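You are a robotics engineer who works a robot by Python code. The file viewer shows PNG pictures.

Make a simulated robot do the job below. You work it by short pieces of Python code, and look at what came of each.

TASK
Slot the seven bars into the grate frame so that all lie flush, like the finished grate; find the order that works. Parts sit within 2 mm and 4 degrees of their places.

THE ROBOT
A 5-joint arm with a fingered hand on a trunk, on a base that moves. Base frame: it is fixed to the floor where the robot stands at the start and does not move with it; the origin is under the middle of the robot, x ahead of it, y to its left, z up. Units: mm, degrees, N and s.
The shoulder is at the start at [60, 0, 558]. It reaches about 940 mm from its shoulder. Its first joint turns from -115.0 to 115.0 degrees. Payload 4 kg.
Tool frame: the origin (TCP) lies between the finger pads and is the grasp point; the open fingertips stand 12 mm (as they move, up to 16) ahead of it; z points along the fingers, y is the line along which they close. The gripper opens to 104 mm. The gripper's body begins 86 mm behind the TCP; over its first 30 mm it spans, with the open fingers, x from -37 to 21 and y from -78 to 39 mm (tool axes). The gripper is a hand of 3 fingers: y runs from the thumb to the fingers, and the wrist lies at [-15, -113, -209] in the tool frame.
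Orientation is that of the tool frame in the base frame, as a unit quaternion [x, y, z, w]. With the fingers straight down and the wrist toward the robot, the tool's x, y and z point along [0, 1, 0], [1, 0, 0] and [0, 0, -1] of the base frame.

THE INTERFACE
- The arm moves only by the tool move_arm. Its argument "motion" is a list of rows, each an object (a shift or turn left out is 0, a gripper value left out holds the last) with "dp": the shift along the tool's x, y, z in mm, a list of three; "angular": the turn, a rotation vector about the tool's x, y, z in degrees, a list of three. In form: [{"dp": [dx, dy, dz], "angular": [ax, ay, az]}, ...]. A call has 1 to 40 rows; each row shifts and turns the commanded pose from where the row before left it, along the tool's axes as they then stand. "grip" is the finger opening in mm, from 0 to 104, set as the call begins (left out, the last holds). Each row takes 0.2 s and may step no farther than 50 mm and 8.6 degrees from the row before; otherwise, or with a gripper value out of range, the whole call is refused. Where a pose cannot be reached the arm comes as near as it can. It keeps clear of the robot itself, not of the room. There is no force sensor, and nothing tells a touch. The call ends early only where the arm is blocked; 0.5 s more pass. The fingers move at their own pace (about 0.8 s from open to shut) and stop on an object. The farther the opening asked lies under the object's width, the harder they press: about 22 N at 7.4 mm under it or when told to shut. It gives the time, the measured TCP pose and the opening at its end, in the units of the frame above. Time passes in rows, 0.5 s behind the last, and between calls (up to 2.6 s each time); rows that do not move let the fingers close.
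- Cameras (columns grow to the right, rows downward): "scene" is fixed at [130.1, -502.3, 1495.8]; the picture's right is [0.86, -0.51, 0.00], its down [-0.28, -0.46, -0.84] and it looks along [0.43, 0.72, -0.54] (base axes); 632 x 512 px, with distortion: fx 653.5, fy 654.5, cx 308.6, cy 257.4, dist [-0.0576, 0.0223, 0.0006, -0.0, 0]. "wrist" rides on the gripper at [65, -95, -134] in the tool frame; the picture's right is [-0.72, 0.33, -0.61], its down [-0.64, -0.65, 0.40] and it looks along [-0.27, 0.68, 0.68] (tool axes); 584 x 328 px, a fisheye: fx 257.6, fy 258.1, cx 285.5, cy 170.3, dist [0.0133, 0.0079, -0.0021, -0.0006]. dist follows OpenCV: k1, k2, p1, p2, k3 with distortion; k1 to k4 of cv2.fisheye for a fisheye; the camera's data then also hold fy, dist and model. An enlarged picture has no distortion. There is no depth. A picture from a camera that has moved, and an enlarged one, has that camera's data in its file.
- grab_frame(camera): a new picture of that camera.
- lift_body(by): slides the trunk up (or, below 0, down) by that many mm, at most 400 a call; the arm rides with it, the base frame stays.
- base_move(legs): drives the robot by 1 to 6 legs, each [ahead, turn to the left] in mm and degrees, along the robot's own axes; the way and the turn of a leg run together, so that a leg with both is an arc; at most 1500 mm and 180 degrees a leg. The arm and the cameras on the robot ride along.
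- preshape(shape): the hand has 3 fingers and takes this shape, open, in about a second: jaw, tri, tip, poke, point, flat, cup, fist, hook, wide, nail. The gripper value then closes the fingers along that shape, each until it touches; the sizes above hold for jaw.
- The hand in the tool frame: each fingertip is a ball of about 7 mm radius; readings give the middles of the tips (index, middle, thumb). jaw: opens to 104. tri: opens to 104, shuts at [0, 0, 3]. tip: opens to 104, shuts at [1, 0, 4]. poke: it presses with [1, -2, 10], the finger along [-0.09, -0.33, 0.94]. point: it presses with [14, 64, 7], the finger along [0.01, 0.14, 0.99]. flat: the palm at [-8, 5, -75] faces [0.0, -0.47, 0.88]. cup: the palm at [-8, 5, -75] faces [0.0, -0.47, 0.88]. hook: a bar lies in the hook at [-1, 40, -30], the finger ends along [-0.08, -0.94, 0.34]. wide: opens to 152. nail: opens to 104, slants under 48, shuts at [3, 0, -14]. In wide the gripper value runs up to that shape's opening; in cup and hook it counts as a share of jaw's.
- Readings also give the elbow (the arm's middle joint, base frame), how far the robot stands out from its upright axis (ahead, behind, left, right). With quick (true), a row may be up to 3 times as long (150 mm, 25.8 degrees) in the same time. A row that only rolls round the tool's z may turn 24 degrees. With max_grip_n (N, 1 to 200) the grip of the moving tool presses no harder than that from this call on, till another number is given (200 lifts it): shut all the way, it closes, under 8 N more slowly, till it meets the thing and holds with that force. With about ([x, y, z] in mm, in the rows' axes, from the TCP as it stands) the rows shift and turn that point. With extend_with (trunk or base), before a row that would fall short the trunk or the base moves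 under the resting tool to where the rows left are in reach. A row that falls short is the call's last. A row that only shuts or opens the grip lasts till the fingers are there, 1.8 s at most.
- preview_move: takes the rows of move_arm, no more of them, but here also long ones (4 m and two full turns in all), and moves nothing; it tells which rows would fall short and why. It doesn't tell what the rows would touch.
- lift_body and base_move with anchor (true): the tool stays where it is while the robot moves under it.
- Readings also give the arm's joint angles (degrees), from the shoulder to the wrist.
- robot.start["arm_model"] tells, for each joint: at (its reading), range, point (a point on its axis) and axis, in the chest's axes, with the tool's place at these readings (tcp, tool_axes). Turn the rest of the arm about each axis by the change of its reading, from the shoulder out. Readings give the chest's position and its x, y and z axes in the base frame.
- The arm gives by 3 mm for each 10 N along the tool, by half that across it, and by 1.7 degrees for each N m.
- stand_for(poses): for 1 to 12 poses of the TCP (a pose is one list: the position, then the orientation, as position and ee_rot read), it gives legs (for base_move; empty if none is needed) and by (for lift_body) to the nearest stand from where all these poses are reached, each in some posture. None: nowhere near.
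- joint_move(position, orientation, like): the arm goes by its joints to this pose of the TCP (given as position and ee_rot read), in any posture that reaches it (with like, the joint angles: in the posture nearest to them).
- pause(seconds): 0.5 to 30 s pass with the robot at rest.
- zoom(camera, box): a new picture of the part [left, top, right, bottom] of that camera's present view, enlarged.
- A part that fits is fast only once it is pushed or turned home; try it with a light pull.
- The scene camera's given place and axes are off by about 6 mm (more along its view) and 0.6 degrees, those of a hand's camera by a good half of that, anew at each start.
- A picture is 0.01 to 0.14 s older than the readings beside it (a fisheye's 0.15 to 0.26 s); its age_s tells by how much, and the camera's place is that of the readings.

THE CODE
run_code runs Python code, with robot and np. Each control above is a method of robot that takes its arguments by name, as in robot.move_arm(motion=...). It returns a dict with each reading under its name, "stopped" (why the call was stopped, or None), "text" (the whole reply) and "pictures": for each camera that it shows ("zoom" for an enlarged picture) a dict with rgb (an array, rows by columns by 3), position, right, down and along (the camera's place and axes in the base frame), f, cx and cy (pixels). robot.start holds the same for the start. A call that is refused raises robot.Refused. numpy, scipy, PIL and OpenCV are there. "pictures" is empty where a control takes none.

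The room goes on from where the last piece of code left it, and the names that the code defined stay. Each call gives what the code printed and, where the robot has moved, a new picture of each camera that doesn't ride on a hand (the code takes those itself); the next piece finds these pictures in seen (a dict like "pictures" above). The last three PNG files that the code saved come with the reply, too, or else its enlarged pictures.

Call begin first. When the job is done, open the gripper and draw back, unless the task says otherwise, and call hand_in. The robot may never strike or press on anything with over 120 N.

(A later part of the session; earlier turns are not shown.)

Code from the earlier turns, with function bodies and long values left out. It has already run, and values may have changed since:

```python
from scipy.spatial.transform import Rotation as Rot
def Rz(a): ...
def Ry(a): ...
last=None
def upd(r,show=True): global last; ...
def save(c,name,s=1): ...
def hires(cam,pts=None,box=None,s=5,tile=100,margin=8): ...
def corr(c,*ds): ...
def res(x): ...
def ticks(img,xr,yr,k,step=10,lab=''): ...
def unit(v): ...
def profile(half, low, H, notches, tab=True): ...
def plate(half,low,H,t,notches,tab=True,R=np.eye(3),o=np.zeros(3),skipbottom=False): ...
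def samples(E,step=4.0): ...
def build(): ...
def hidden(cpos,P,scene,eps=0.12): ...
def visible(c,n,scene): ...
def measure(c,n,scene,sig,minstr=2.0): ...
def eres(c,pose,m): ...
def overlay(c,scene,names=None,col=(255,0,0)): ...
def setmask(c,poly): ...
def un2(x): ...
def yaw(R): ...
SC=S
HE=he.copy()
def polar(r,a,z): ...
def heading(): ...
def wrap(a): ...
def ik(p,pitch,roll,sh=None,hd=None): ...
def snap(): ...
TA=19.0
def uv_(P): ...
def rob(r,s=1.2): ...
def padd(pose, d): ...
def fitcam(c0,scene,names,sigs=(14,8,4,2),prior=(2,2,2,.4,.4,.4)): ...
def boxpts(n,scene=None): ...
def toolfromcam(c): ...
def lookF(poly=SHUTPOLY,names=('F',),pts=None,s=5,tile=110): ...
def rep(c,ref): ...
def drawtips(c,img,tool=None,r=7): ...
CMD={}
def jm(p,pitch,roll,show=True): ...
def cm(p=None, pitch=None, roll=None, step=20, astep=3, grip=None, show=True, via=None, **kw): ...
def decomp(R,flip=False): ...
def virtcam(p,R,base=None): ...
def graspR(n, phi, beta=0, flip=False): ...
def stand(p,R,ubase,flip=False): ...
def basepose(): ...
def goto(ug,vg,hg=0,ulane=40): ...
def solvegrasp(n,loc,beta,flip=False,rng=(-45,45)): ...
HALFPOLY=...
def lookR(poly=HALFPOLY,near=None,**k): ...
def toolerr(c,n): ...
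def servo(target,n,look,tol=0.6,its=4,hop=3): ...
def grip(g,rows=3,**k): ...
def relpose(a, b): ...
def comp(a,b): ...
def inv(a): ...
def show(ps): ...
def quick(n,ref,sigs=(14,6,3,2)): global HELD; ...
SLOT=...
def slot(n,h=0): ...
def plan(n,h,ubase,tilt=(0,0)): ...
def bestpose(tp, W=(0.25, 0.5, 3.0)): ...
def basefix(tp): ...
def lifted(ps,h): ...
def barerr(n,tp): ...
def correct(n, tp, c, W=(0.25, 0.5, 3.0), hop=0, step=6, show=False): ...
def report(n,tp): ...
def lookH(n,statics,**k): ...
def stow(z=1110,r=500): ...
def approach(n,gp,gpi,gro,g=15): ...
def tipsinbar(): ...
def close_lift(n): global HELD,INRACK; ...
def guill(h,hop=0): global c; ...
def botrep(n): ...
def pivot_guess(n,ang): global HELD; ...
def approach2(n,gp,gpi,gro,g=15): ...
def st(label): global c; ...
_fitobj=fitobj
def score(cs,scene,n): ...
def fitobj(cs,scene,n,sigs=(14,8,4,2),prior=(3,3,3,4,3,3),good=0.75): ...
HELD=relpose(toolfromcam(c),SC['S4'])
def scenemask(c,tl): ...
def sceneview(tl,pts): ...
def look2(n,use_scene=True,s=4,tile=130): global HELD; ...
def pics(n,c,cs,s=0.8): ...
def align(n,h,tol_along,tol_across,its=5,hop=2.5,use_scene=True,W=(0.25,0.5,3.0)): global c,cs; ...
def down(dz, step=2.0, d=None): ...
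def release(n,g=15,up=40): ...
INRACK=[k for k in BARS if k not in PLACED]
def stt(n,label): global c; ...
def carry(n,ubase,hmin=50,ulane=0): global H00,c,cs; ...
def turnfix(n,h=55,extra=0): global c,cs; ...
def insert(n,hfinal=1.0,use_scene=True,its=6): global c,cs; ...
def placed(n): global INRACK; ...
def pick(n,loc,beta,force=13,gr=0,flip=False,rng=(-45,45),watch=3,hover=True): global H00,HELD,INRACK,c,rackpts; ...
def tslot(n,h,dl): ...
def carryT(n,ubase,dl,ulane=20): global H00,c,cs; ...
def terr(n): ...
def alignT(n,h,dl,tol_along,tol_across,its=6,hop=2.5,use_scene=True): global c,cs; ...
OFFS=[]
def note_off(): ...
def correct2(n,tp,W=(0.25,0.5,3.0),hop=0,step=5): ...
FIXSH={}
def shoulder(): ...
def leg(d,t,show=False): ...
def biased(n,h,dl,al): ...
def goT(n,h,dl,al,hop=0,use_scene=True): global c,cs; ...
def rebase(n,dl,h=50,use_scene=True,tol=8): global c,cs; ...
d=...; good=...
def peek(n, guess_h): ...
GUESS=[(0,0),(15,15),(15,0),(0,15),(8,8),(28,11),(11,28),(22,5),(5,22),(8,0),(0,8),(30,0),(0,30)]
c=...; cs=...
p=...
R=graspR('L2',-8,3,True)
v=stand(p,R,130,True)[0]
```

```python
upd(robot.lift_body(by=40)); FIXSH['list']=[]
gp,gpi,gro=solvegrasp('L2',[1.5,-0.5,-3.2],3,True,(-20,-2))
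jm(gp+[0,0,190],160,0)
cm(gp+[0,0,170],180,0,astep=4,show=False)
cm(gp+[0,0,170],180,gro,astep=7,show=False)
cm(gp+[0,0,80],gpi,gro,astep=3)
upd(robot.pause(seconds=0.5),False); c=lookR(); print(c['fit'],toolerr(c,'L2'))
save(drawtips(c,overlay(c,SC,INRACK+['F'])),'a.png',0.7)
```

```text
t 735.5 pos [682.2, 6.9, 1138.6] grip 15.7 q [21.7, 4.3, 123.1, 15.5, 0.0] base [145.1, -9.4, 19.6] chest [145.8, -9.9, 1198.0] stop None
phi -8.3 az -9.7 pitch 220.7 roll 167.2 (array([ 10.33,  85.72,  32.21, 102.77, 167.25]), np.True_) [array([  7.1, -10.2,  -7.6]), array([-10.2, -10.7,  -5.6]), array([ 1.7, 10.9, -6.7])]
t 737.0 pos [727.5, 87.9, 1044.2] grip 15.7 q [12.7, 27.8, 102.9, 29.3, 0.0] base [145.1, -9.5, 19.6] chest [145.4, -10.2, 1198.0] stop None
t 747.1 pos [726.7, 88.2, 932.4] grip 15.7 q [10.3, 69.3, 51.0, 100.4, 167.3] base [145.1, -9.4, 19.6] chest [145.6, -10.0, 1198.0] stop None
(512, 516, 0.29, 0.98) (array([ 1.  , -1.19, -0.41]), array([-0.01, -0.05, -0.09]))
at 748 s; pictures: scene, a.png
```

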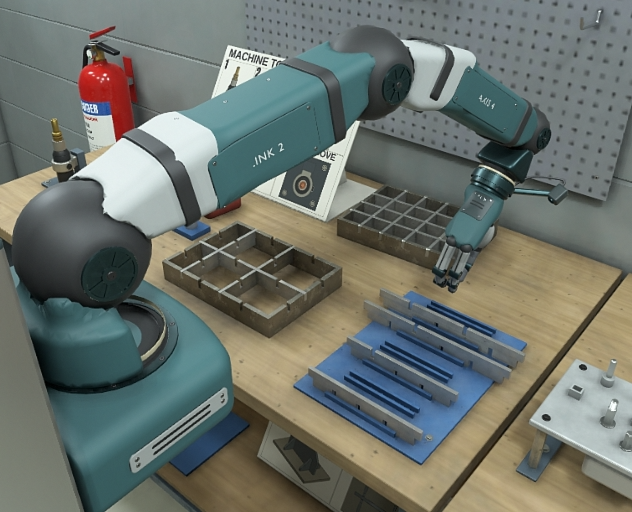

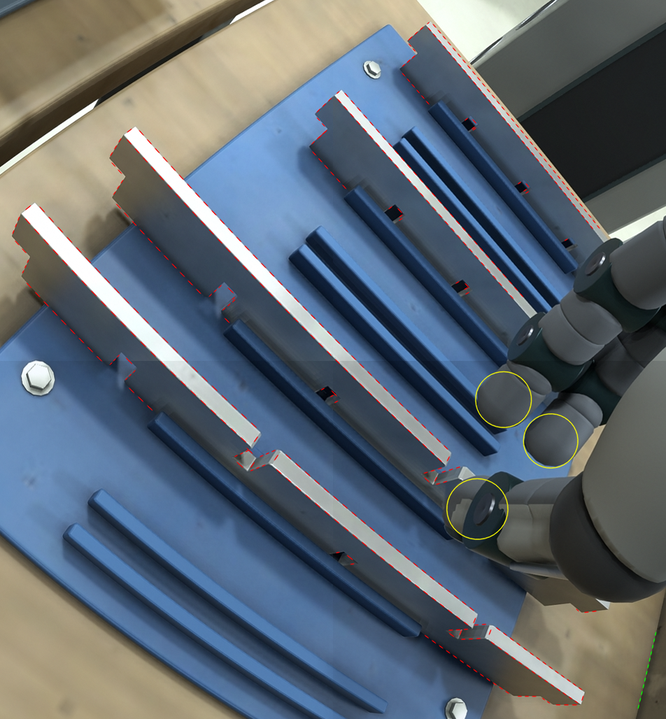

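```python
pick('L2',[0.5,-0.5,-4.0],3,force=12,gr=0,flip=True,rng=(-20,-2),watch=2,hover=False)
```

```text
phi -8.2 az -9.6 pitch 220.7 roll 167.4 (array([ 10.2 ,  85.83,  32.12, 102.73, 167.41]), np.True_) [array([  6.1, -10.2,  -8.3]), array([-11.2, -10.7,  -6.4]), array([ 0.7, 10.9, -7.5])]
  bar vs model xyz [-0.03  0.04  0.  ] rot [-0.03  0.    0.03] (169, 171, 0.66, 0.96, np.float64(0.62))
phi -8.2 az -9.6 pitch 220.7 roll 167.4 (array([ 10.2 ,  85.84,  32.1 , 102.75, 167.37]), np.True_) [array([  6.1, -10.2,  -8.3]), array([-11.2, -10.7,  -6.4]), array([ 0.7, 10.9, -7.5])]
  hover err (array([ 1.28, -1.26,  0.3 ]), array([ 0.04, -0.  , -0.08])) (450, 453, 0.3, 0.97)
  err in bar axes [-0.55  0.52  0.13] (455, 456, 0.33, 0.96)
t 754.7 pos [728.1, 90.8, 852.4] grip 0.0 q [10.0, 79.9, 43.6, 97.2, 167.6] base [145.1, -9.4, 19.6] chest [145.6, -10.1, 1198.0] stop None
  tips [[5.0, 6.6, 3.4], [-10.4, 7.1, 3.6], [0.7, -9.6, 2.6]]
t 755.8 pos [728.1, 90.7, 852.2] grip 0.0 q [10.0, 80.0, 43.5, 97.2, 167.6] base [145.1, -9.4, 19.6] chest [145.7, -10.1, 1198.0] stop None
  in-hand change xyz [-0.48  1.69  0.07] rot [-1.67  0.01 -0.04] (158, 159, 0.53, 0.97, np.float64(0.7)) (323, 325, 0.23, 0.98)
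closed xyz [-0.5   1.71  0.17] rot [-1.69  0.04 -0.01]
  tips in bar [[5.5, -8.5, -8.0], [-12.6, -7.4, -5.8], [0.7, 8.0, -6.9]] open 0.0
  in-hand change xyz [-0.13  0.12 -0.24] rot [-0.27 -0.64 -0.72] (159, 159, 0.48, 0.96, np.float64(0.76)) (321, 323, 0.16, 0.96)
up5 xyz [-1.65  1.18  4.45] rot [-1.99 -0.68 -0.71]
  tips in bar [[5.6, -8.5, -7.8], [-12.5, -7.7, -5.5], [0.6, 7.9, -6.6]] open 0.0
  in-hand change xyz [0.03 0.03 0.02] rot [ 0.09  0.01 -0.18] (185, 185, 0.33, 0.97, np.float64(0.78)) (309, 314, 0.18, 0.97)
up14 xyz [-0.    1.29 13.94] rot [-1.87 -0.6  -0.95]
  tips in bar [[5.6, -8.5, -7.8], [-12.5, -7.7, -5.5], [0.6, 7.9, -6.6]] open 0.0
766.6 xyz [ 0.19 -0.26 -0.49] rot [0.49 0.19 1.17] (0.34, 0.98) [[6.1, 6.0, 4.7], [-12.0, 7.3, 4.1], [0.1, -9.3, 2.5]] 0.0
772.6 xyz [ 0.31 -0.64 -0.43] rot [ 0.88  0.16 -1.02] (0.34, 0.98) [[5.3, 7.4, 4.8], [-10.1, 7.0, 4.5], [0.1, -9.3, 2.5]] 0.0
  in-hand change xyz [0.04 0.03 0.03] rot [ 0.02  0.16 -0.01] (186, 186, 0.32, 0.98, np.float64(0.8)) (307, 310, 0.18, 0.98)
end xyz [ 0.34  0.7  13.49] rot [-0.97 -0.3  -1.99]
  tips in bar [[5.1, -8.5, -8.6], [-10.1, -8.7, -6.1], [-0.4, 8.1, -6.2]] open 0.0
at 773 s; pictures: scene, a.png
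```

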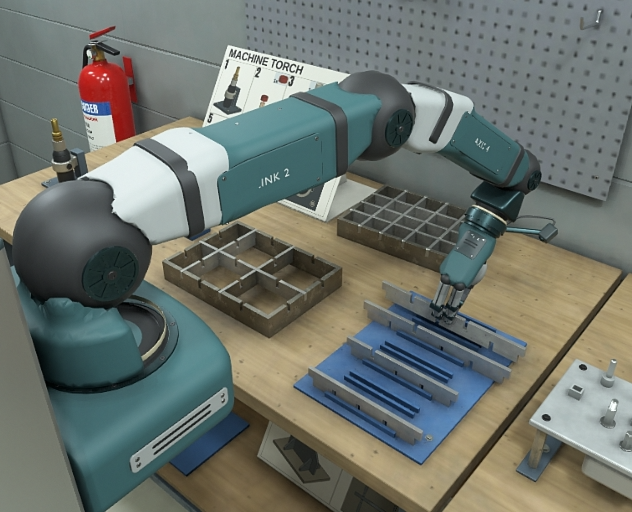

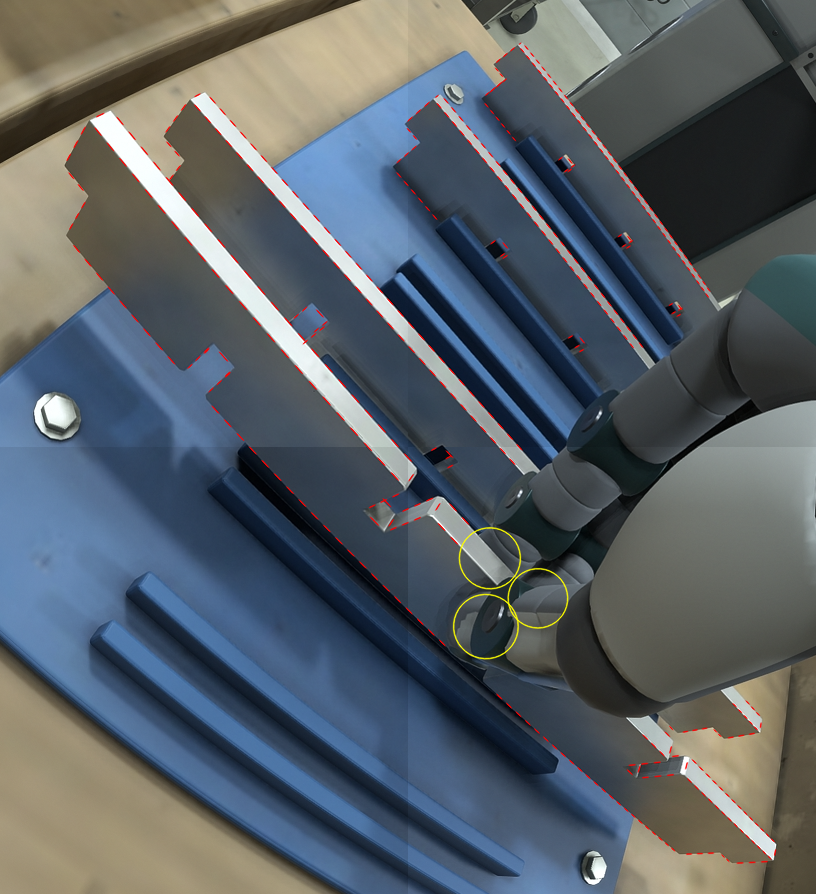

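```python
H00=HELD
def chk(n):
    global c
    upd(robot.pause(seconds=0.5),False); c=quick(n,H00); tipsinbar()
    return np.linalg.norm(Rot.from_matrix(H00[1].T@HELD[1]).as_rotvec(degrees=True))
p0=CMD['p'].copy(); r0=CMD['roll']
cm(p0+[0,0,75],step=12,show=False)
cm(p0+[0,0,95],200,astep=2.5,show=False); a=chk('L2')
if a<8: cm(p0+[0,0,105],180,astep=2.5,show=False); a=chk('L2')
if a<10: cm(roll=r0-180+2*(180-r0)-2*(180-r0),astep=5,show=False); a=chk('L2')
if a<12: cm(pitch=140,astep=2.5); a=chk('L2')
save(overlay(c,SC,['L2']),'a.png'); plan('L2',0,20)
```

```text
777.7 xyz [ 0.07 -0.06 -0.09] rot [-0.59  0.25 -0.63] (0.23, 0.96) [[5.3, 7.4, 4.8], [-10.2, 6.5, 4.6], [0.1, -9.3, 2.5]] 0.0
  tips in bar [[5.1, -8.3, -8.6], [-10.2, -8.2, -6.2], [-0.6, 8.2, -6.0]] open 0.0
780.2 xyz [-0.12 -0.28  0.05] rot [-0.87 -0.32 -0.77] (0.13, 0.96) [[5.8, 7.5, 5.0], [-11.5, 7.2, 5.5], [0.1, -9.3, 2.5]] 0.0
  tips in bar [[5.7, -8.1, -9.1], [-11.4, -8.7, -7.0], [-0.5, 8.4, -6.1]] open 0.0
788.5 xyz [-0.02 -0.46  0.25] rot [-0.17  0.73  0.46] (0.45, 0.96) [[5.8, 7.5, 5.0], [-11.1, 7.2, 4.1], [0.1, -9.3, 2.5]] 0.0
  tips in bar [[5.6, -8.2, -9.1], [-11.0, -8.3, -5.9], [-0.3, 8.5, -6.4]] open 0.0
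t 792.0 pos [725.7, 91.6, 972.8] grip 0.0 q [11.5, 30.7, 120.5, -11.0, -12.5] base [145.1, -9.4, 19.6] chest [146.0, -9.9, 1198.0] stop None
792.5 xyz [-0.07 -0.17 -0.31] rot [0.2  0.98 0.74] (0.13, 0.96) [[6.4, 6.6, 4.5], [-11.1, 7.2, 4.1], [0.1, -9.3, 2.5]] 0.0
  tips in bar [[6.3, -7.6, -8.0], [-11.0, -8.6, -5.4], [-0.2, 8.2, -5.9]] open 0.0
stand u 20 v 255.8 az -6.91 pitch 140.1 roll -11.6 [  6.91  58.87  92.21 -10.99 -11.6 ] True reach 484
at 792 s; pictures: scene, a.png
```

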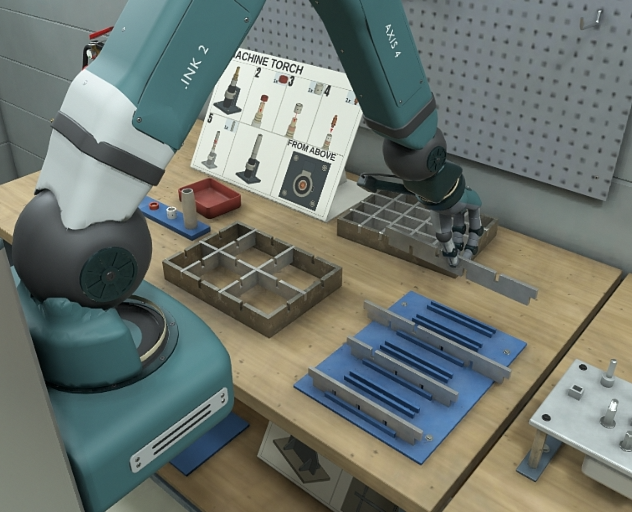

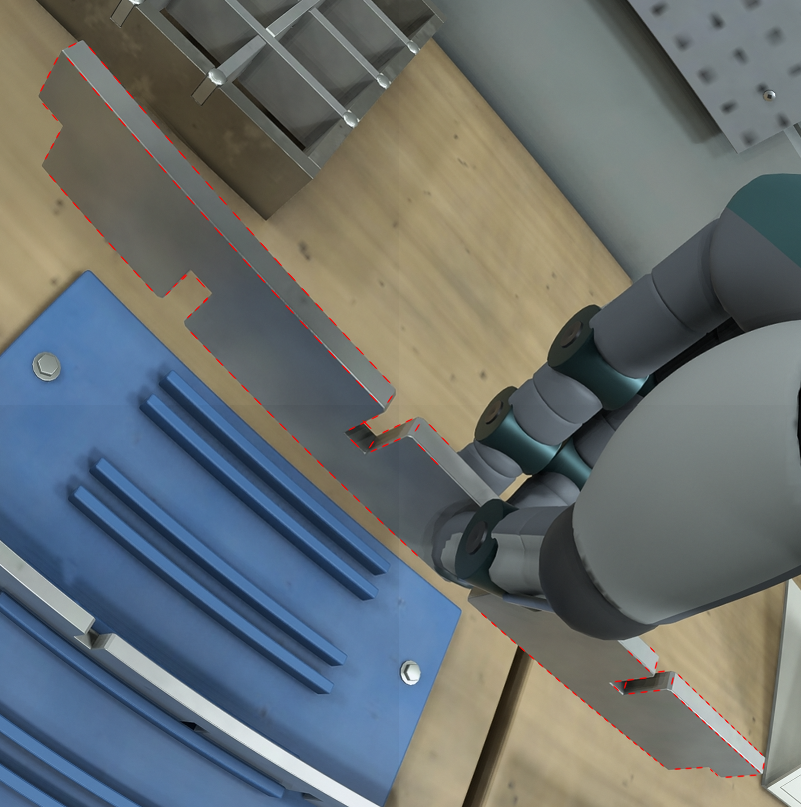

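```python
carry('L2',20,hmin=40,ulane=-20)
```

```text
795.5 xyz [ 0.11  0.26 -0.08] rot [ 0.12 -0.78 -0.38] (0.15, 0.96) [[5.0, 6.1, 3.7], [-10.5, 6.9, 3.7], [0.5, -9.2, 3.3]] 0.0
stand u 20 v 261.9 az -7.43 pitch 139.9 roll -12.8 [  7.43  58.94  92.12 -11.21 -12.78] True reach 484
  lane [-16.4 263.6  89.1]
base at [ 19.5 263.3   0.9]
810.0 xyz [ 0.96 -0.08 -0.52] rot [ 0.97 -0.27 -0.16] (0.26, 0.99) [[7.8, 5.8, 4.7], [-10.7, 5.9, 4.3], [0.8, -8.6, 3.2]] 0.0
  tips in bar [[6.6, -6.8, -7.9], [-11.6, -7.3, -5.0], [-0.6, 7.5, -6.3]] open 0.0
(np.float64(-9.03521148872428), np.float64(-66.16477507655783)) [ 0.38  0.63 -0.01]
 wrist (519, 560, 0.52, 0.81) (182, 185, 0.2, 0.93, np.float64(0.8))  t 814.0  along -0.14 | across L -2.32 R 0.15 | height L 61.6 R 59.4 | rot [0.64 0.51 0.54]
 both  (1053, 1087, 0.44, 0.94) (360, 364, 0.66, 0.89)  t 814.0  along -0.04 | across L -2.00 R 0.70 | height L 62.4 R 60.0 | rot [0.41 0.53 0.59]
   in-hand change xyz [0.07 0.48 0.46] rot [ 0.02 -0.19  0.51]
(np.float64(-1.5446831040587752), np.float64(-10.368467158031686)) (array([565.48, 397.5 , 877.96]), np.float64(139.08230407025363), np.float64(-12.28262469370262), array([ 0.06,  0.11, -0.  ]))
at 814 s; pictures: scene, a.png, b.png
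```

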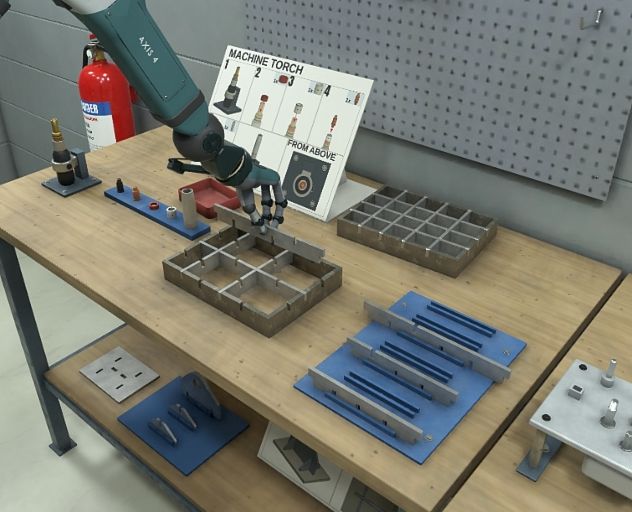

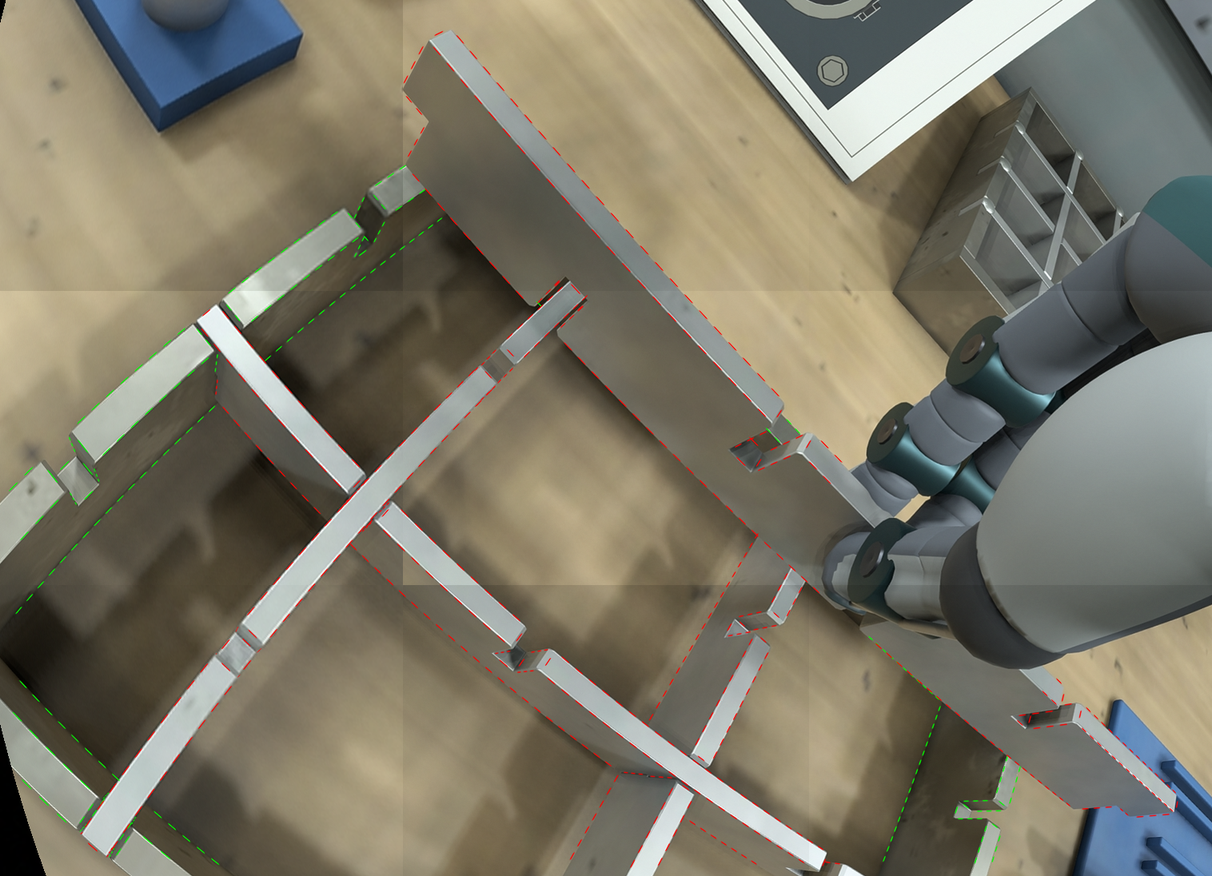

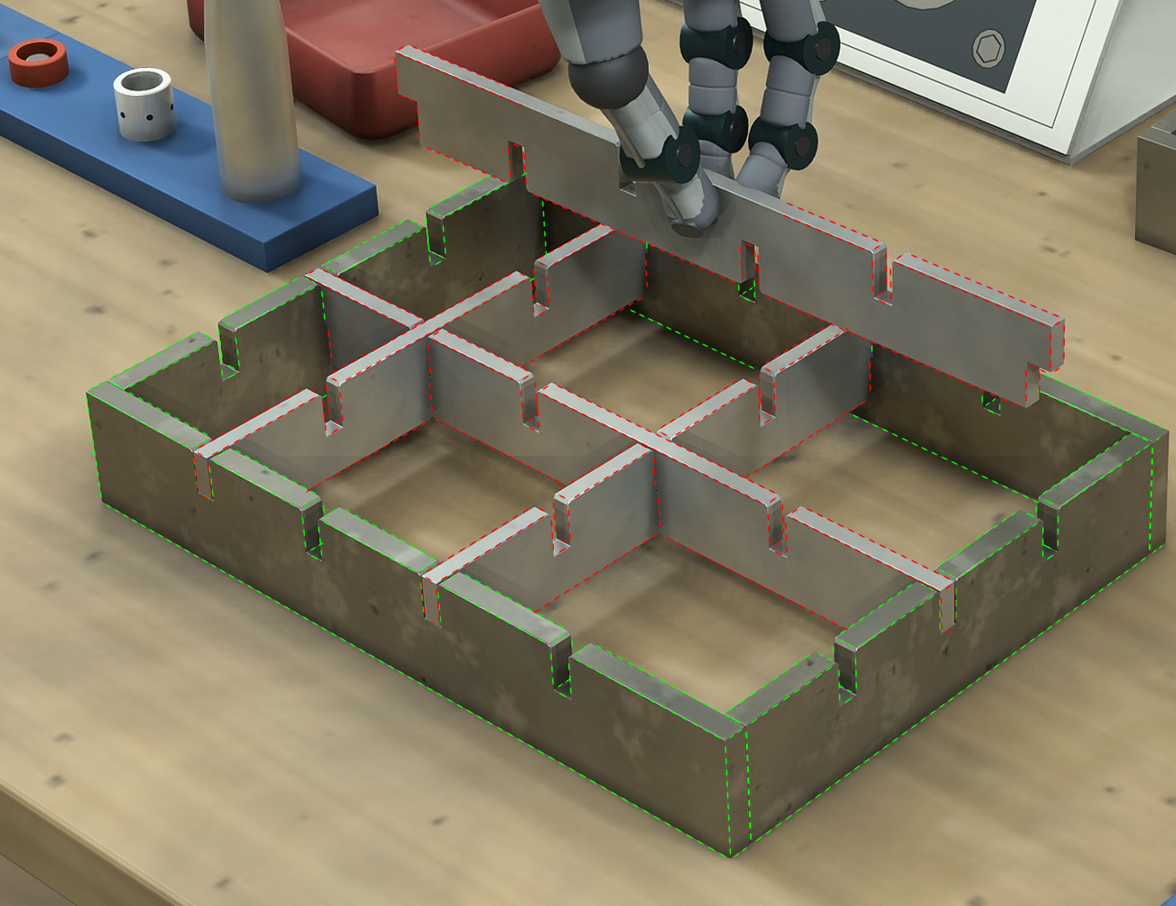

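```python
def terr(n):
    e=relpose(slot(n),SC[n]); sn={-90:5.1,90:-5.1}.get(SLOT[n][1],0); hl=126 if n[0]=='L' else 91
    pts=np.array([[-hl,0,-15],[sn,0,-15],[hl,0,-15.],[sn,0,-27]]); d=pts@e[1].T+e[0]-pts
    tl=comp(SC[n],inv(HELD))
    tips=[(slot(n)[1].T@(tl[0]+tl[1]@np.array(t)-slot(n)[0])).round(1).tolist() for t in last['fingertips']]
    print('   T: along(mouth) %.2f | across %s | height %s | tilt %s | tips %s'%(d[3,0],d[:3,1],d[:3,2],Rot.from_matrix(e[1]).as_rotvec(degrees=True),tips))
    return d
def lower_long(n,hend):
    global d
    OFFS.clear(); note_off()
    d=goT(n,45,0,0); d=goT(n,35,0,0)
    for it in range(4):
        if abs(d[3,0])<0.7 and np.abs(d[:3,1]).max()<1.2: break
        d=goT(n,35,0,0,hop=2.5)
    else: return False
    d=goT(n,19,0,0)
    for it in range(5):
        if abs(d[3,0])<0.7 and np.abs(d[:3,1]).max()<0.8: break
        d=goT(n,19,0,0,hop=2.5)
    else: return False
    d=goT(n,hend,0,0)
    return d[:3,2].max()<14
ok=lower_long('L2',11.5); print(ok); pics('L2',c,cs)
```

```text
wrist (552, 598, 0.49, 0.85) (174, 185, 0.26, 0.93, np.float64(0.75))  t 815.6  along -0.60 | across L 0.16 R 0.83 | height L 44.0 R 42.7 | rot [0.17 0.27 0.15]
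 both  (996, 1035, 0.46, 0.92) (344, 359, 0.53, 0.94)  t 815.6  along -0.55 | across L 0.40 R 1.00 | height L 44.5 R 43.0 | rot [-0.02  0.33  0.13]
   in-hand change xyz [-0.02 -0.21 -0.32] rot [0.01 0.12 0.06]
   T: along(mouth) -0.62 | across [0.41 0.7  1.  ] | height [44.47 43.75 43.04] | tilt [-0.02  0.33  0.13] | tips [[6.0, -6.4, 35.7], [-12.2, -6.8, 38.7], [-1.1, 7.9, 37.4]]
 wrist (542, 582, 0.49, 0.84) (170, 185, 0.26, 0.95, np.float64(0.74))  t 816.9  along 0.37 | across L -0.15 R -0.92 | height L 33.5 R 33.7 | rot [-0.01 -0.05 -0.17]
 both  (1014, 1040, 0.41, 0.94) (336, 353, 0.38, 0.96)  t 816.9  along 0.39 | across L 0.01 R -0.78 | height L 34.0 R 33.9 | rot [-0.11  0.01 -0.17]
   in-hand change xyz [ 0.01 -0.1  -0.15] rot [ 0.12 -0.07 -0.05]
   T: along(mouth) 0.39 | across [-0.01 -0.39 -0.77] | height [33.97 33.94 33.91] | tilt [-0.11  0.01 -0.17] | tips [[6.9, -7.5, 26.1], [-11.4, -7.7, 29.0], [-0.2, 6.9, 27.7]]
 wrist (509, 548, 0.48, 0.83) (176, 182, 0.23, 0.95, np.float64(0.79))  t 818.6  along 0.63 | across L -0.08 R -0.37 | height L 18.5 R 18.7 | rot [ 0.05 -0.03 -0.06]
 both  (1012, 1034, 0.41, 0.93) (320, 329, 0.53, 0.94)  t 818.6  along 0.70 | across L 0.11 R -0.21 | height L 19.0 R 18.9 | rot [-0.06  0.04 -0.07]
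   in-hand change xyz [-0.05  0.02  0.01] rot [0.01 0.02 0.1 ]
   T: along(mouth) 0.69 | across [ 0.1  -0.05 -0.21] | height [19.03 18.95 18.87] | tilt [-0.06  0.04 -0.07] | tips [[7.2, -7.2, 11.1], [-11.0, -7.4, 14.0], [0.2, 7.2, 12.7]]
 wrist (514, 551, 0.53, 0.82) (169, 177, 0.26, 0.96, np.float64(0.79))  t 819.7  along 0.58 | across L 0.11 R -0.12 | height L 13.9 R 14.6 | rot [-0.83 -0.15 -0.05]
 both  (1004, 1026, 0.41, 0.93) (298, 310, 0.34, 0.94)  t 819.7  along 0.66 | across L 0.28 R -0.05 | height L 14.2 R 14.6 | rot [-0.9  -0.09 -0.07]
   in-hand change xyz [-0.05 -0.15  0.39] rot [-0.72 -0.11  0.01]
   T: along(mouth) 0.68 | across [ 0.27  0.11 -0.05] | height [14.25 14.44 14.63] | tilt [-0.9  -0.09 -0.07] | tips [[7.2, -6.6, 6.2], [-11.1, -6.9, 9.2], [0.2, 7.7, 7.8]]
False
at 820 s; pictures: scene, a.png, b.png
```

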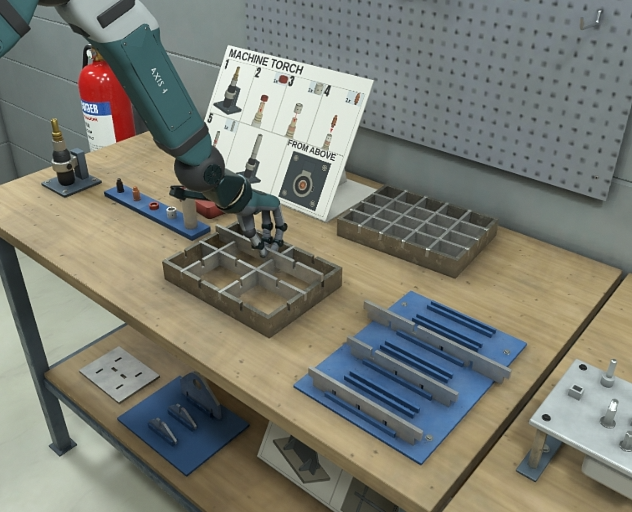

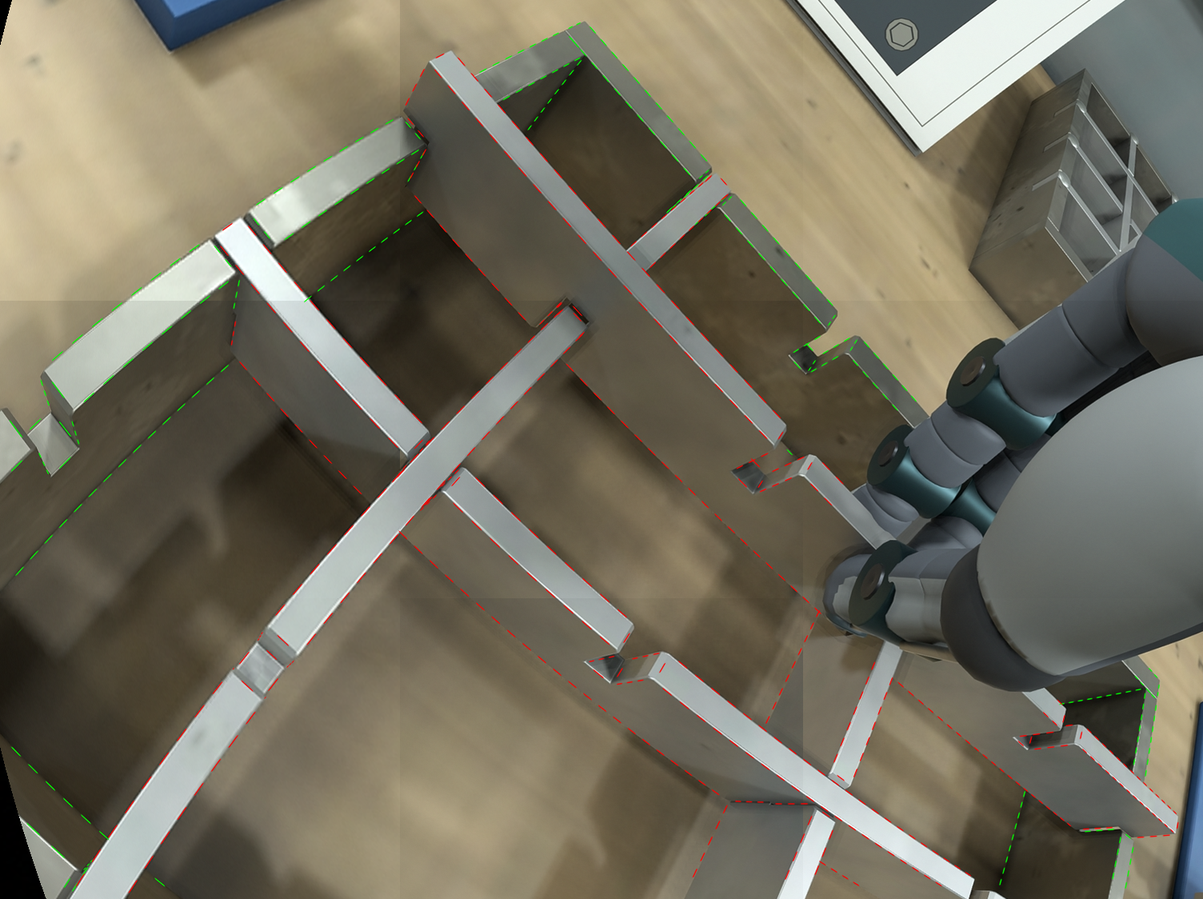

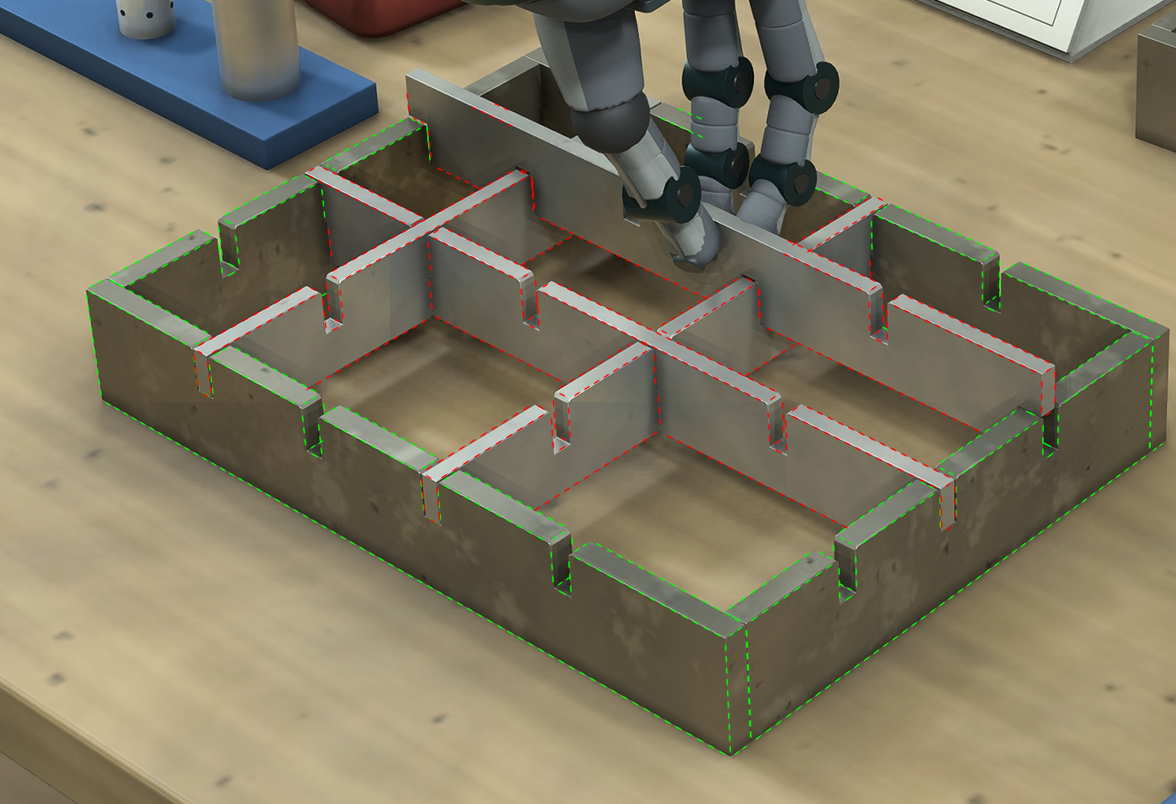

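```python
OFFS.pop()
for it in range(3):
    d=goT('L2',17.5,0,-0.3,hop=1.5)
    if abs(d[3,0])<0.45 and np.abs(d[:3,1]).max()<0.8: break
d=goT('L2',11.5,0,-0.2)
pics('L2',c,cs)
```

```text
wrist (524, 561, 0.52, 0.83) (172, 183, 0.27, 0.92, np.float64(0.75))  t 821.0  along 0.75 | across L 0.81 R -0.29 | height L 17.6 R 17.7 | rot [-0.32 -0.02 -0.24]
 both  (1011, 1032, 0.41, 0.93) (318, 331, 0.38, 0.95)  t 821.0  along 0.83 | across L 1.02 R -0.19 | height L 18.1 R 17.9 | rot [-0.39  0.05 -0.27]
   in-hand change xyz [ 0.12  0.23 -0.43] rot [-0.22  0.23 -0.23]
   T: along(mouth) 0.82 | across [ 1.    0.41 -0.17] | height [18.08 17.97 17.86] | tilt [-0.39  0.05 -0.27] | tips [[7.3, -6.6, 10.1], [-11.0, -6.9, 13.0], [0.3, 7.8, 11.8]]
 wrist (545, 582, 0.51, 0.83) (172, 185, 0.27, 0.94, np.float64(0.75))  t 822.2  along 0.15 | across L 0.89 R -0.18 | height L 17.7 R 18.8 | rot [-0.72 -0.24 -0.24]
 both  (1012, 1034, 0.41, 0.93) (320, 341, 0.35, 0.95)  t 822.2  along 0.20 | across L 1.09 R -0.08 | height L 18.1 R 18.9 | rot [-0.81 -0.16 -0.26]
   in-hand change xyz [ 0.02  0.03 -0.04] rot [-1.09 -0.16  0.03]
   T: along(mouth) 0.24 | across [ 1.07  0.51 -0.06] | height [18.13 18.49 18.86] | tilt [-0.81 -0.16 -0.26] | tips [[6.6, -6.3, 10.6], [-11.7, -6.7, 13.5], [-0.4, 8.0, 12.5]]
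 wrist (553, 590, 0.52, 0.84) (179, 185, 0.22, 0.92, np.float64(0.79))  t 823.3  along -0.13 | across L -0.25 R 1.87 | height L 17.6 R 17.6 | rot [1.35 0.   0.47]
 both  (1005, 1025, 0.4, 0.93) (336, 347, 0.24, 0.95)  t 823.3  along -0.14 | across L -0.18 R 1.81 | height L 17.8 R 17.5 | rot [1.31 0.07 0.44]
   in-hand change xyz [-0.11 -0.15 -0.28] rot [1.14 0.11 0.37]
   T: along(mouth) -0.15 | across [-0.15  0.82  1.78] | height [17.8  17.65 17.51] | tilt [1.31 0.07 0.44] | tips [[5.9, -6.7, 9.6], [-11.8, -6.8, 12.8], [-0.6, 8.0, 12.0]]
 wrist (524, 563, 0.51, 0.85) (179, 182, 0.24, 0.96, np.float64(0.83))  t 824.7  along -0.23 | across L 6.82 R -6.81 | height L 14.8 R 14.8 | rot [-0.76  0.02 -3.01]
 both  (1018, 1041, 0.41, 0.93) (310, 316, 0.36, 0.94)  t 824.7  along -0.20 | across L 6.90 R -6.75 | height L 15.1 R 14.9 | rot [-0.8   0.06 -3.01]
   in-hand change xyz [0.36 0.31 0.78] rot [-0.62  0.07 -3.04]
   T: along(mouth) -0.22 | across [ 6.69  0.08 -6.54] | height [15.06 14.97 14.88] | tilt [-0.8   0.06 -3.01] | tips [[4.4, -7.8, 6.4], [-12.7, -6.9, 10.3], [-0.5, 8.2, 8.7]]
at 825 s; pictures: scene, a.png, b.png
```

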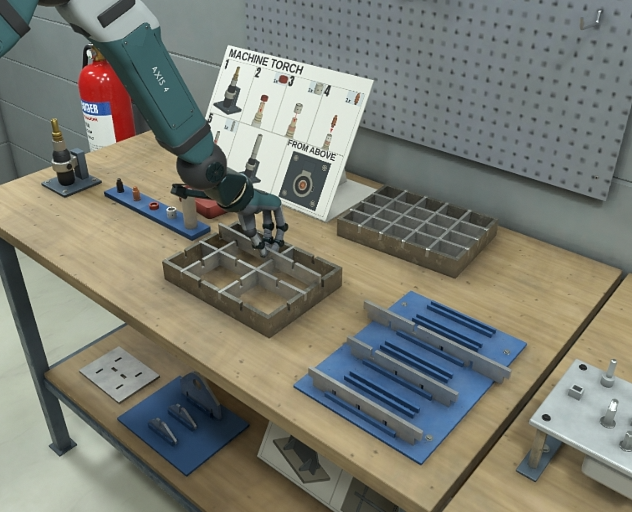

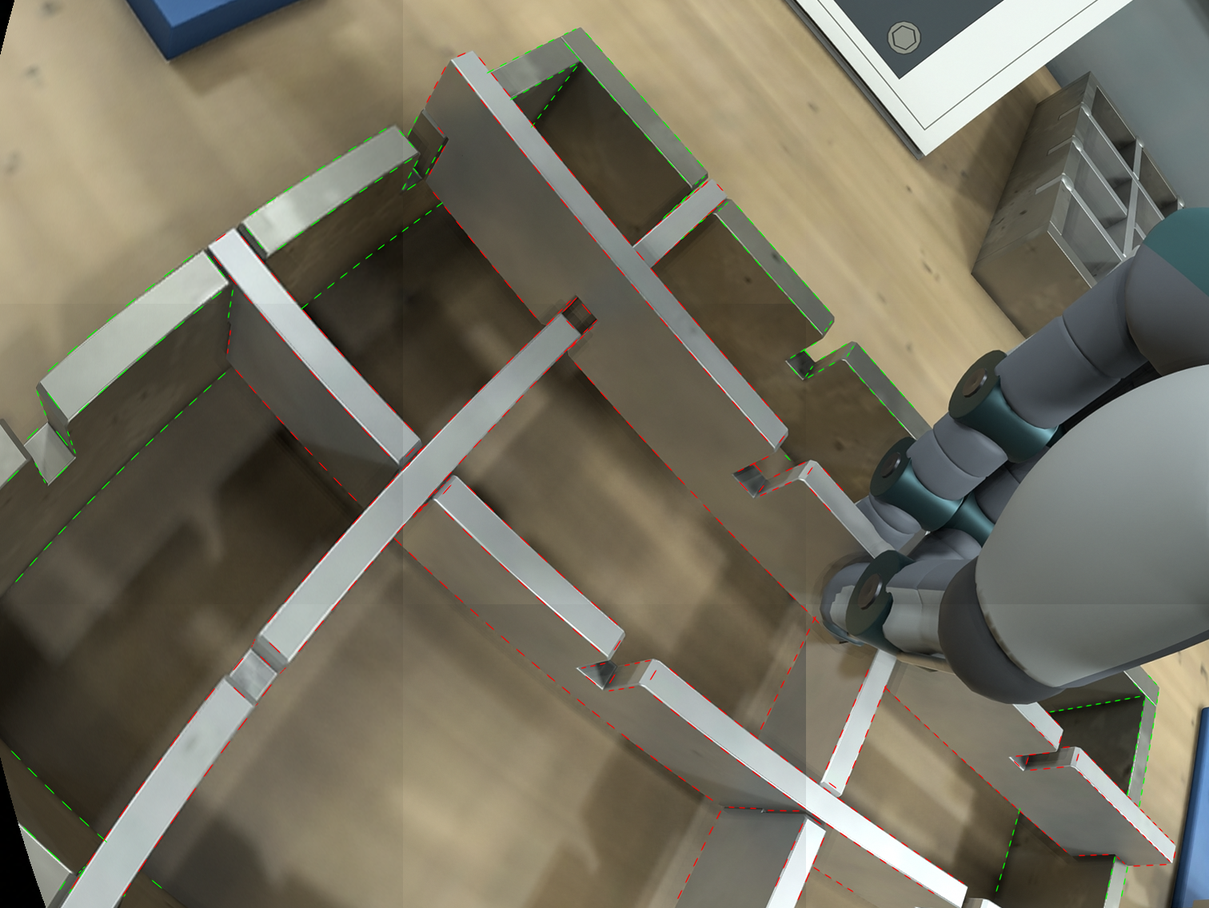

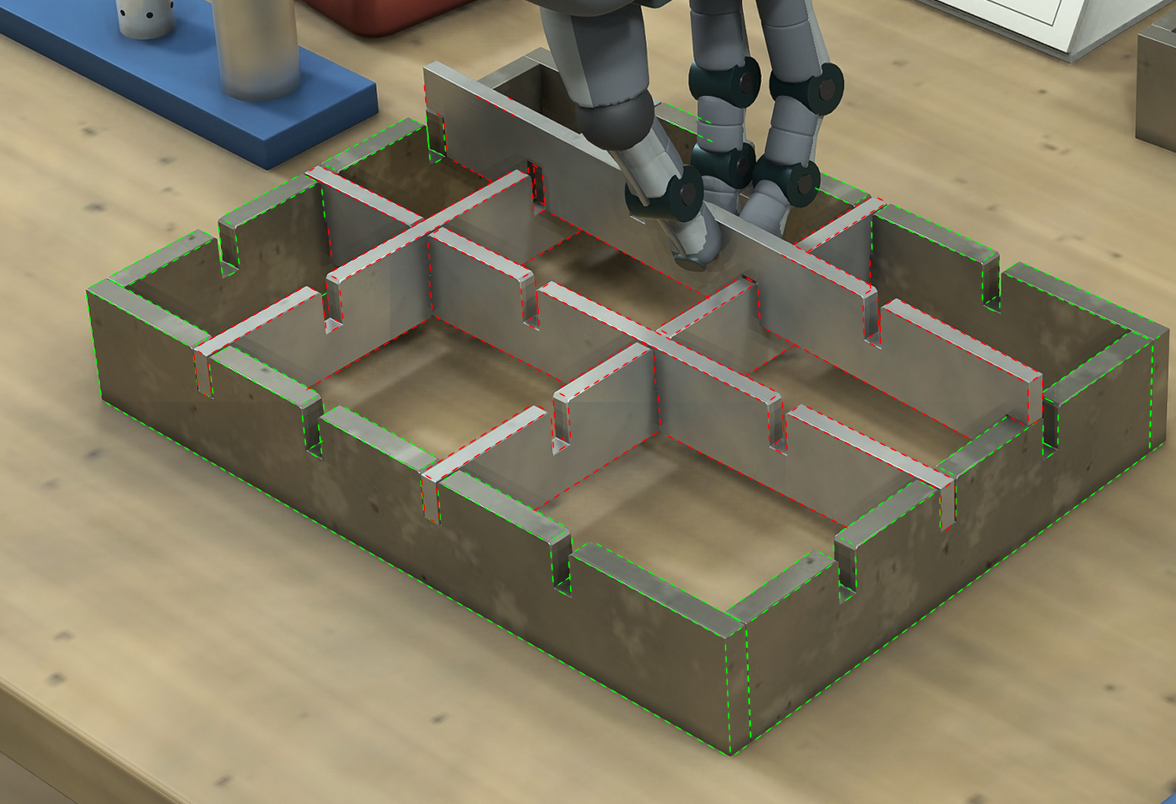

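```python
OFFS.pop()
def tryin(n,hend,tries=4,al=0.0,use_scene=True):
    global d,c,cs
    hl=126 if n[0]=='L' else 91
    for k in range(tries):
        d=terr(n)
        if d[:3,2].min()<16:
            cm(CMD['p']+[0,0,17.5-d[:3,2].min()+max(0,(toolfromcam(c)[0]-CMD['p'])[2]-np.mean(OFFS[-4:],axis=0)[2])],step=3,show=False); c,cs=look2(n,use_scene); note_off(); d=terr(n)
        for it in range(6):
            if abs(d[3,0]-al)<0.55 and np.abs(d[:3,1]).max()<0.85 and d[:3,2].min()<20: break
            er=bestpose(slot(n,18))[3]; lev=abs(np.radians(er[1]))*hl
            if abs(er[1])>4: print('level too far off',er); return False
            d=goT(n,17.8+lev,0,al,hop=2,use_scene=use_scene)
        else: continue
        cm(CMD['p']-[0,0,d[1,2]-hend],step=2.5,show=False); c,cs=look2(n,use_scene); d=terr(n)
        if d[1,2]<13.6 and d[:3,2].min()<13.6 and np.abs(d[:3,1]).max()<1.0: return True
    return False
ok=tryin('L2',11.8,tries=3); print(ok); pics('L2',c,cs)
```

```text
T: along(mouth) -0.22 | across [ 6.69  0.08 -6.54] | height [15.06 14.97 14.88] | tilt [-0.8   0.06 -3.01] | tips [[4.4, -7.8, 6.4], [-12.7, -6.9, 10.3], [-0.5, 8.2, 8.7]]
 wrist (529, 566, 0.49, 0.85) (182, 186, 0.23, 0.92, np.float64(0.79))  t 825.9  along -0.21 | across L 3.78 R -3.55 | height L 15.1 R 16.8 | rot [ 0.8  -0.39 -1.61]
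 both  (1012, 1033, 0.4, 0.93) (321, 328, 0.63, 0.83)  t 825.9  along -0.17 | across L 3.89 R -3.37 | height L 15.6 R 17.0 | rot [ 0.75 -0.31 -1.6 ]
   in-hand change xyz [ 0.01 -0.   -0.67] rot [ 1.33 -0.38  1.37]
   T: along(mouth) -0.10 | across [ 3.78  0.26 -3.26] | height [15.65 16.31 16.96] | tilt [ 0.75 -0.31 -1.6 ] | tips [[4.3, -8.0, 8.3], [-12.7, -7.1, 12.2], [-0.5, 8.0, 10.7]]
 wrist (542, 575, 0.5, 0.83) (180, 185, 0.22, 0.95, np.float64(0.81))  t 827.1  along -0.24 | across L -1.88 R 2.17 | height L 20.6 R 17.1 | rot [1.88 0.79 0.88]
 both  (1005, 1026, 0.4, 0.93) (337, 344, 0.36, 0.91)  t 827.1  along -0.31 | across L -2.04 R 2.60 | height L 20.4 R 17.8 | rot [1.71 0.59 1.01]
   in-hand change xyz [-0.38 -0.14  0.05] rot [ 1.2  -0.25  1.18]
   T: along(mouth) -0.43 | across [-1.97  0.28  2.53] | height [20.34 19.09 17.83] | tilt [1.71 0.59 1.01] | tips [[4.8, -8.0, 11.0], [-11.6, -7.9, 14.0], [-0.4, 7.9, 13.4]]
 wrist (508, 545, 0.5, 0.84) (178, 184, 0.23, 0.94, np.float64(0.79))  t 828.5  along 0.06 | across L -1.02 R 0.16 | height L 18.2 R 18.0 | rot [0.46 0.06 0.26]
 both  (1010, 1033, 0.4, 0.93) (317, 328, 0.65, 0.89)  t 828.5  along 0.04 | across L -1.00 R 0.26 | height L 18.6 R 18.0 | rot [0.5  0.14 0.28]
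   in-hand change xyz [ 0.07 -0.19 -0.02] rot [0.52 0.15 0.25]
   T: along(mouth) 0.01 | across [-0.98 -0.37  0.24] | height [18.55 18.26 17.96] | tilt [0.5  0.14 0.28] | tips [[4.7, -8.1, 12.1], [-11.6, -8.0, 13.3], [-0.0, 7.6, 12.3]]
 wrist (515, 548, 0.53, 0.84) (178, 185, 0.26, 0.95, np.float64(0.79))  t 829.8  along -0.38 | across L -1.73 R 0.51 | height L 17.8 R 16.6 | rot [-0.48  0.26  0.49]
 both  (1011, 1032, 0.42, 0.93) (308, 321, 0.36, 0.95)  t 829.8  along -0.38 | across L -1.69 R 0.56 | height L 18.0 R 16.7 | rot [-0.54  0.29  0.5 ]
   in-hand change xyz [-0.18  0.19 -0.08] rot [-0.37  0.03  0.25]
   T: along(mouth) -0.44 | across [-1.66 -0.57  0.53] | height [17.94 17.31 16.67] | tilt [-0.54  0.29  0.5 ] | tips [[4.5, -8.3, 11.3], [-11.8, -8.2, 12.5], [-0.2, 7.4, 11.4]]
 wrist (514, 548, 0.52, 0.85) (178, 183, 0.25, 0.93, np.float64(0.79))  t 831.0  along -0.65 | across L 0.02 R -0.24 | height L 17.8 R 18.0 | rot [-0.15 -0.03 -0.06]
 both  (1014, 1037, 0.41, 0.94) (314, 324, 0.33, 0.95)  t 831.0  along -0.61 | across L 0.17 R -0.18 | height L 18.2 R 18.0 | rot [-0.21  0.03 -0.08]
   in-hand change xyz [0.09 0.03 0.05] rot [ 0.    0.14 -0.11]
   T: along(mouth) -0.61 | across [ 0.16 -0.01 -0.18] | height [18.15 18.08 18.01] | tilt [-0.21  0.03 -0.08] | tips [[4.1, -7.8, 12.0], [-12.2, -7.6, 13.1], [-0.5, 7.8, 12.1]]
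 wrist (505, 543, 0.52, 0.84) (181, 186, 0.25, 0.94, np.float64(0.8))  t 832.2  along 0.04 | across L 0.04 R -1.16 | height L 19.4 R 15.5 | rot [-0.83  0.85 -0.26]
 both  (1016, 1035, 0.42, 0.94) (317, 326, 0.39, 0.97)  t 832.2  along 0.10 | across L 0.18 R -1.10 | height L 19.8 R 15.6 | rot [-0.88  0.92 -0.27]
   in-hand change xyz [-0.27  0.3   0.05] rot [-0.67  0.96 -0.25]
   T: along(mouth) -0.09 | across [ 0.16 -0.46 -1.08] | height [19.69 17.67 15.66] | tilt [-0.88  0.92 -0.27] | tips [[5.3, -7.4, 10.3], [-12.0, -7.5, 13.3], [-0.0, 8.1, 11.5]]
 wrist (523, 559, 0.52, 0.83) (180, 186, 0.25, 0.92, np.float64(0.79))  t 833.4  along -0.48 | across L 0.85 R -0.04 | height L 20.1 R 17.2 | rot [ 0.42  0.62 -0.2 ]
 both  (1011, 1035, 0.41, 0.93) (330, 338, 0.36, 0.94)  t 833.4  along -0.44 | across L 0.97 R 0.12 | height L 20.4 R 17.4 | rot [ 0.32  0.65 -0.19]
   in-hand change xyz [-0.08 -0.02 -0.07] rot [-0.2  -0.12  0.07]
   T: along(mouth) -0.57 | across [0.96 0.55 0.13] | height [20.33 18.91 17.49] | tilt [ 0.32  0.65 -0.19] | tips [[4.8, -6.5, 11.4], [-12.5, -6.7, 14.4], [-0.5, 9.0, 13.0]]
   T: along(mouth) -0.57 | across [0.96 0.55 0.13] | height [20.33 18.91 17.49] | tilt [ 0.32  0.65 -0.19] | tips [[4.8, -6.5, 11.4], [-12.5, -6.7, 14.4], [-0.5, 9.0, 13.0]]
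 wrist (520, 557, 0.47, 0.83) (181, 187, 0.24, 0.92, np.float64(0.78))  t 834.6  along 0.08 | across L 0.46 R 0.32 | height L 21.8 R 17.3 | rot [ 0.46  0.98 -0.03]
 both  (1014, 1036, 0.41, 0.93) (334, 345, 0.33, 0.94)  t 834.6  along 0.11 | across L 0.54 R 0.45 | height L 22.0 R 17.5 | rot [ 0.36  0.99 -0.02]
   in-hand change xyz [-0.02 -0.02 -0.06] rot [0.03 0.35 0.14]
   T: along(mouth) -0.10 | across [0.54 0.49 0.45] | height [21.95 19.77 17.58] | tilt [ 0.36  0.99 -0.02] | tips [[5.4, -6.6, 12.3], [-11.8, -6.7, 15.3], [0.1, 9.0, 13.9]]
 wrist (517, 553, 0.5, 0.83) (175, 179, 0.23, 0.95, np.float64(0.82))  t 836.1  along -0.06 | across L -0.05 R -0.18 | height L 13.7 R 10.0 | rot [ 0.37  0.82 -0.03]
 both  (1000, 1022, 0.41, 0.94) (304, 316, 0.38, 0.96)  t 836.1  along -0.02 | across L 0.15 R -0.10 | height L 14.2 R 10.1 | rot [ 0.3   0.9  -0.06]
   in-hand change xyz [ 0.04 -0.04 -0.06] rot [-0.07 -0.08 -0.02]
   T: along(mouth) -0.21 | across [ 0.14  0.02 -0.1 ] | height [14.1  12.13 10.16] | tilt [ 0.3   0.9  -0.06] | tips [[5.2, -7.0, 4.8], [-12.0, -7.1, 7.7], [-0.1, 8.5, 6.3]]
True
at 836 s; pictures: scene, a.png, b.png
```

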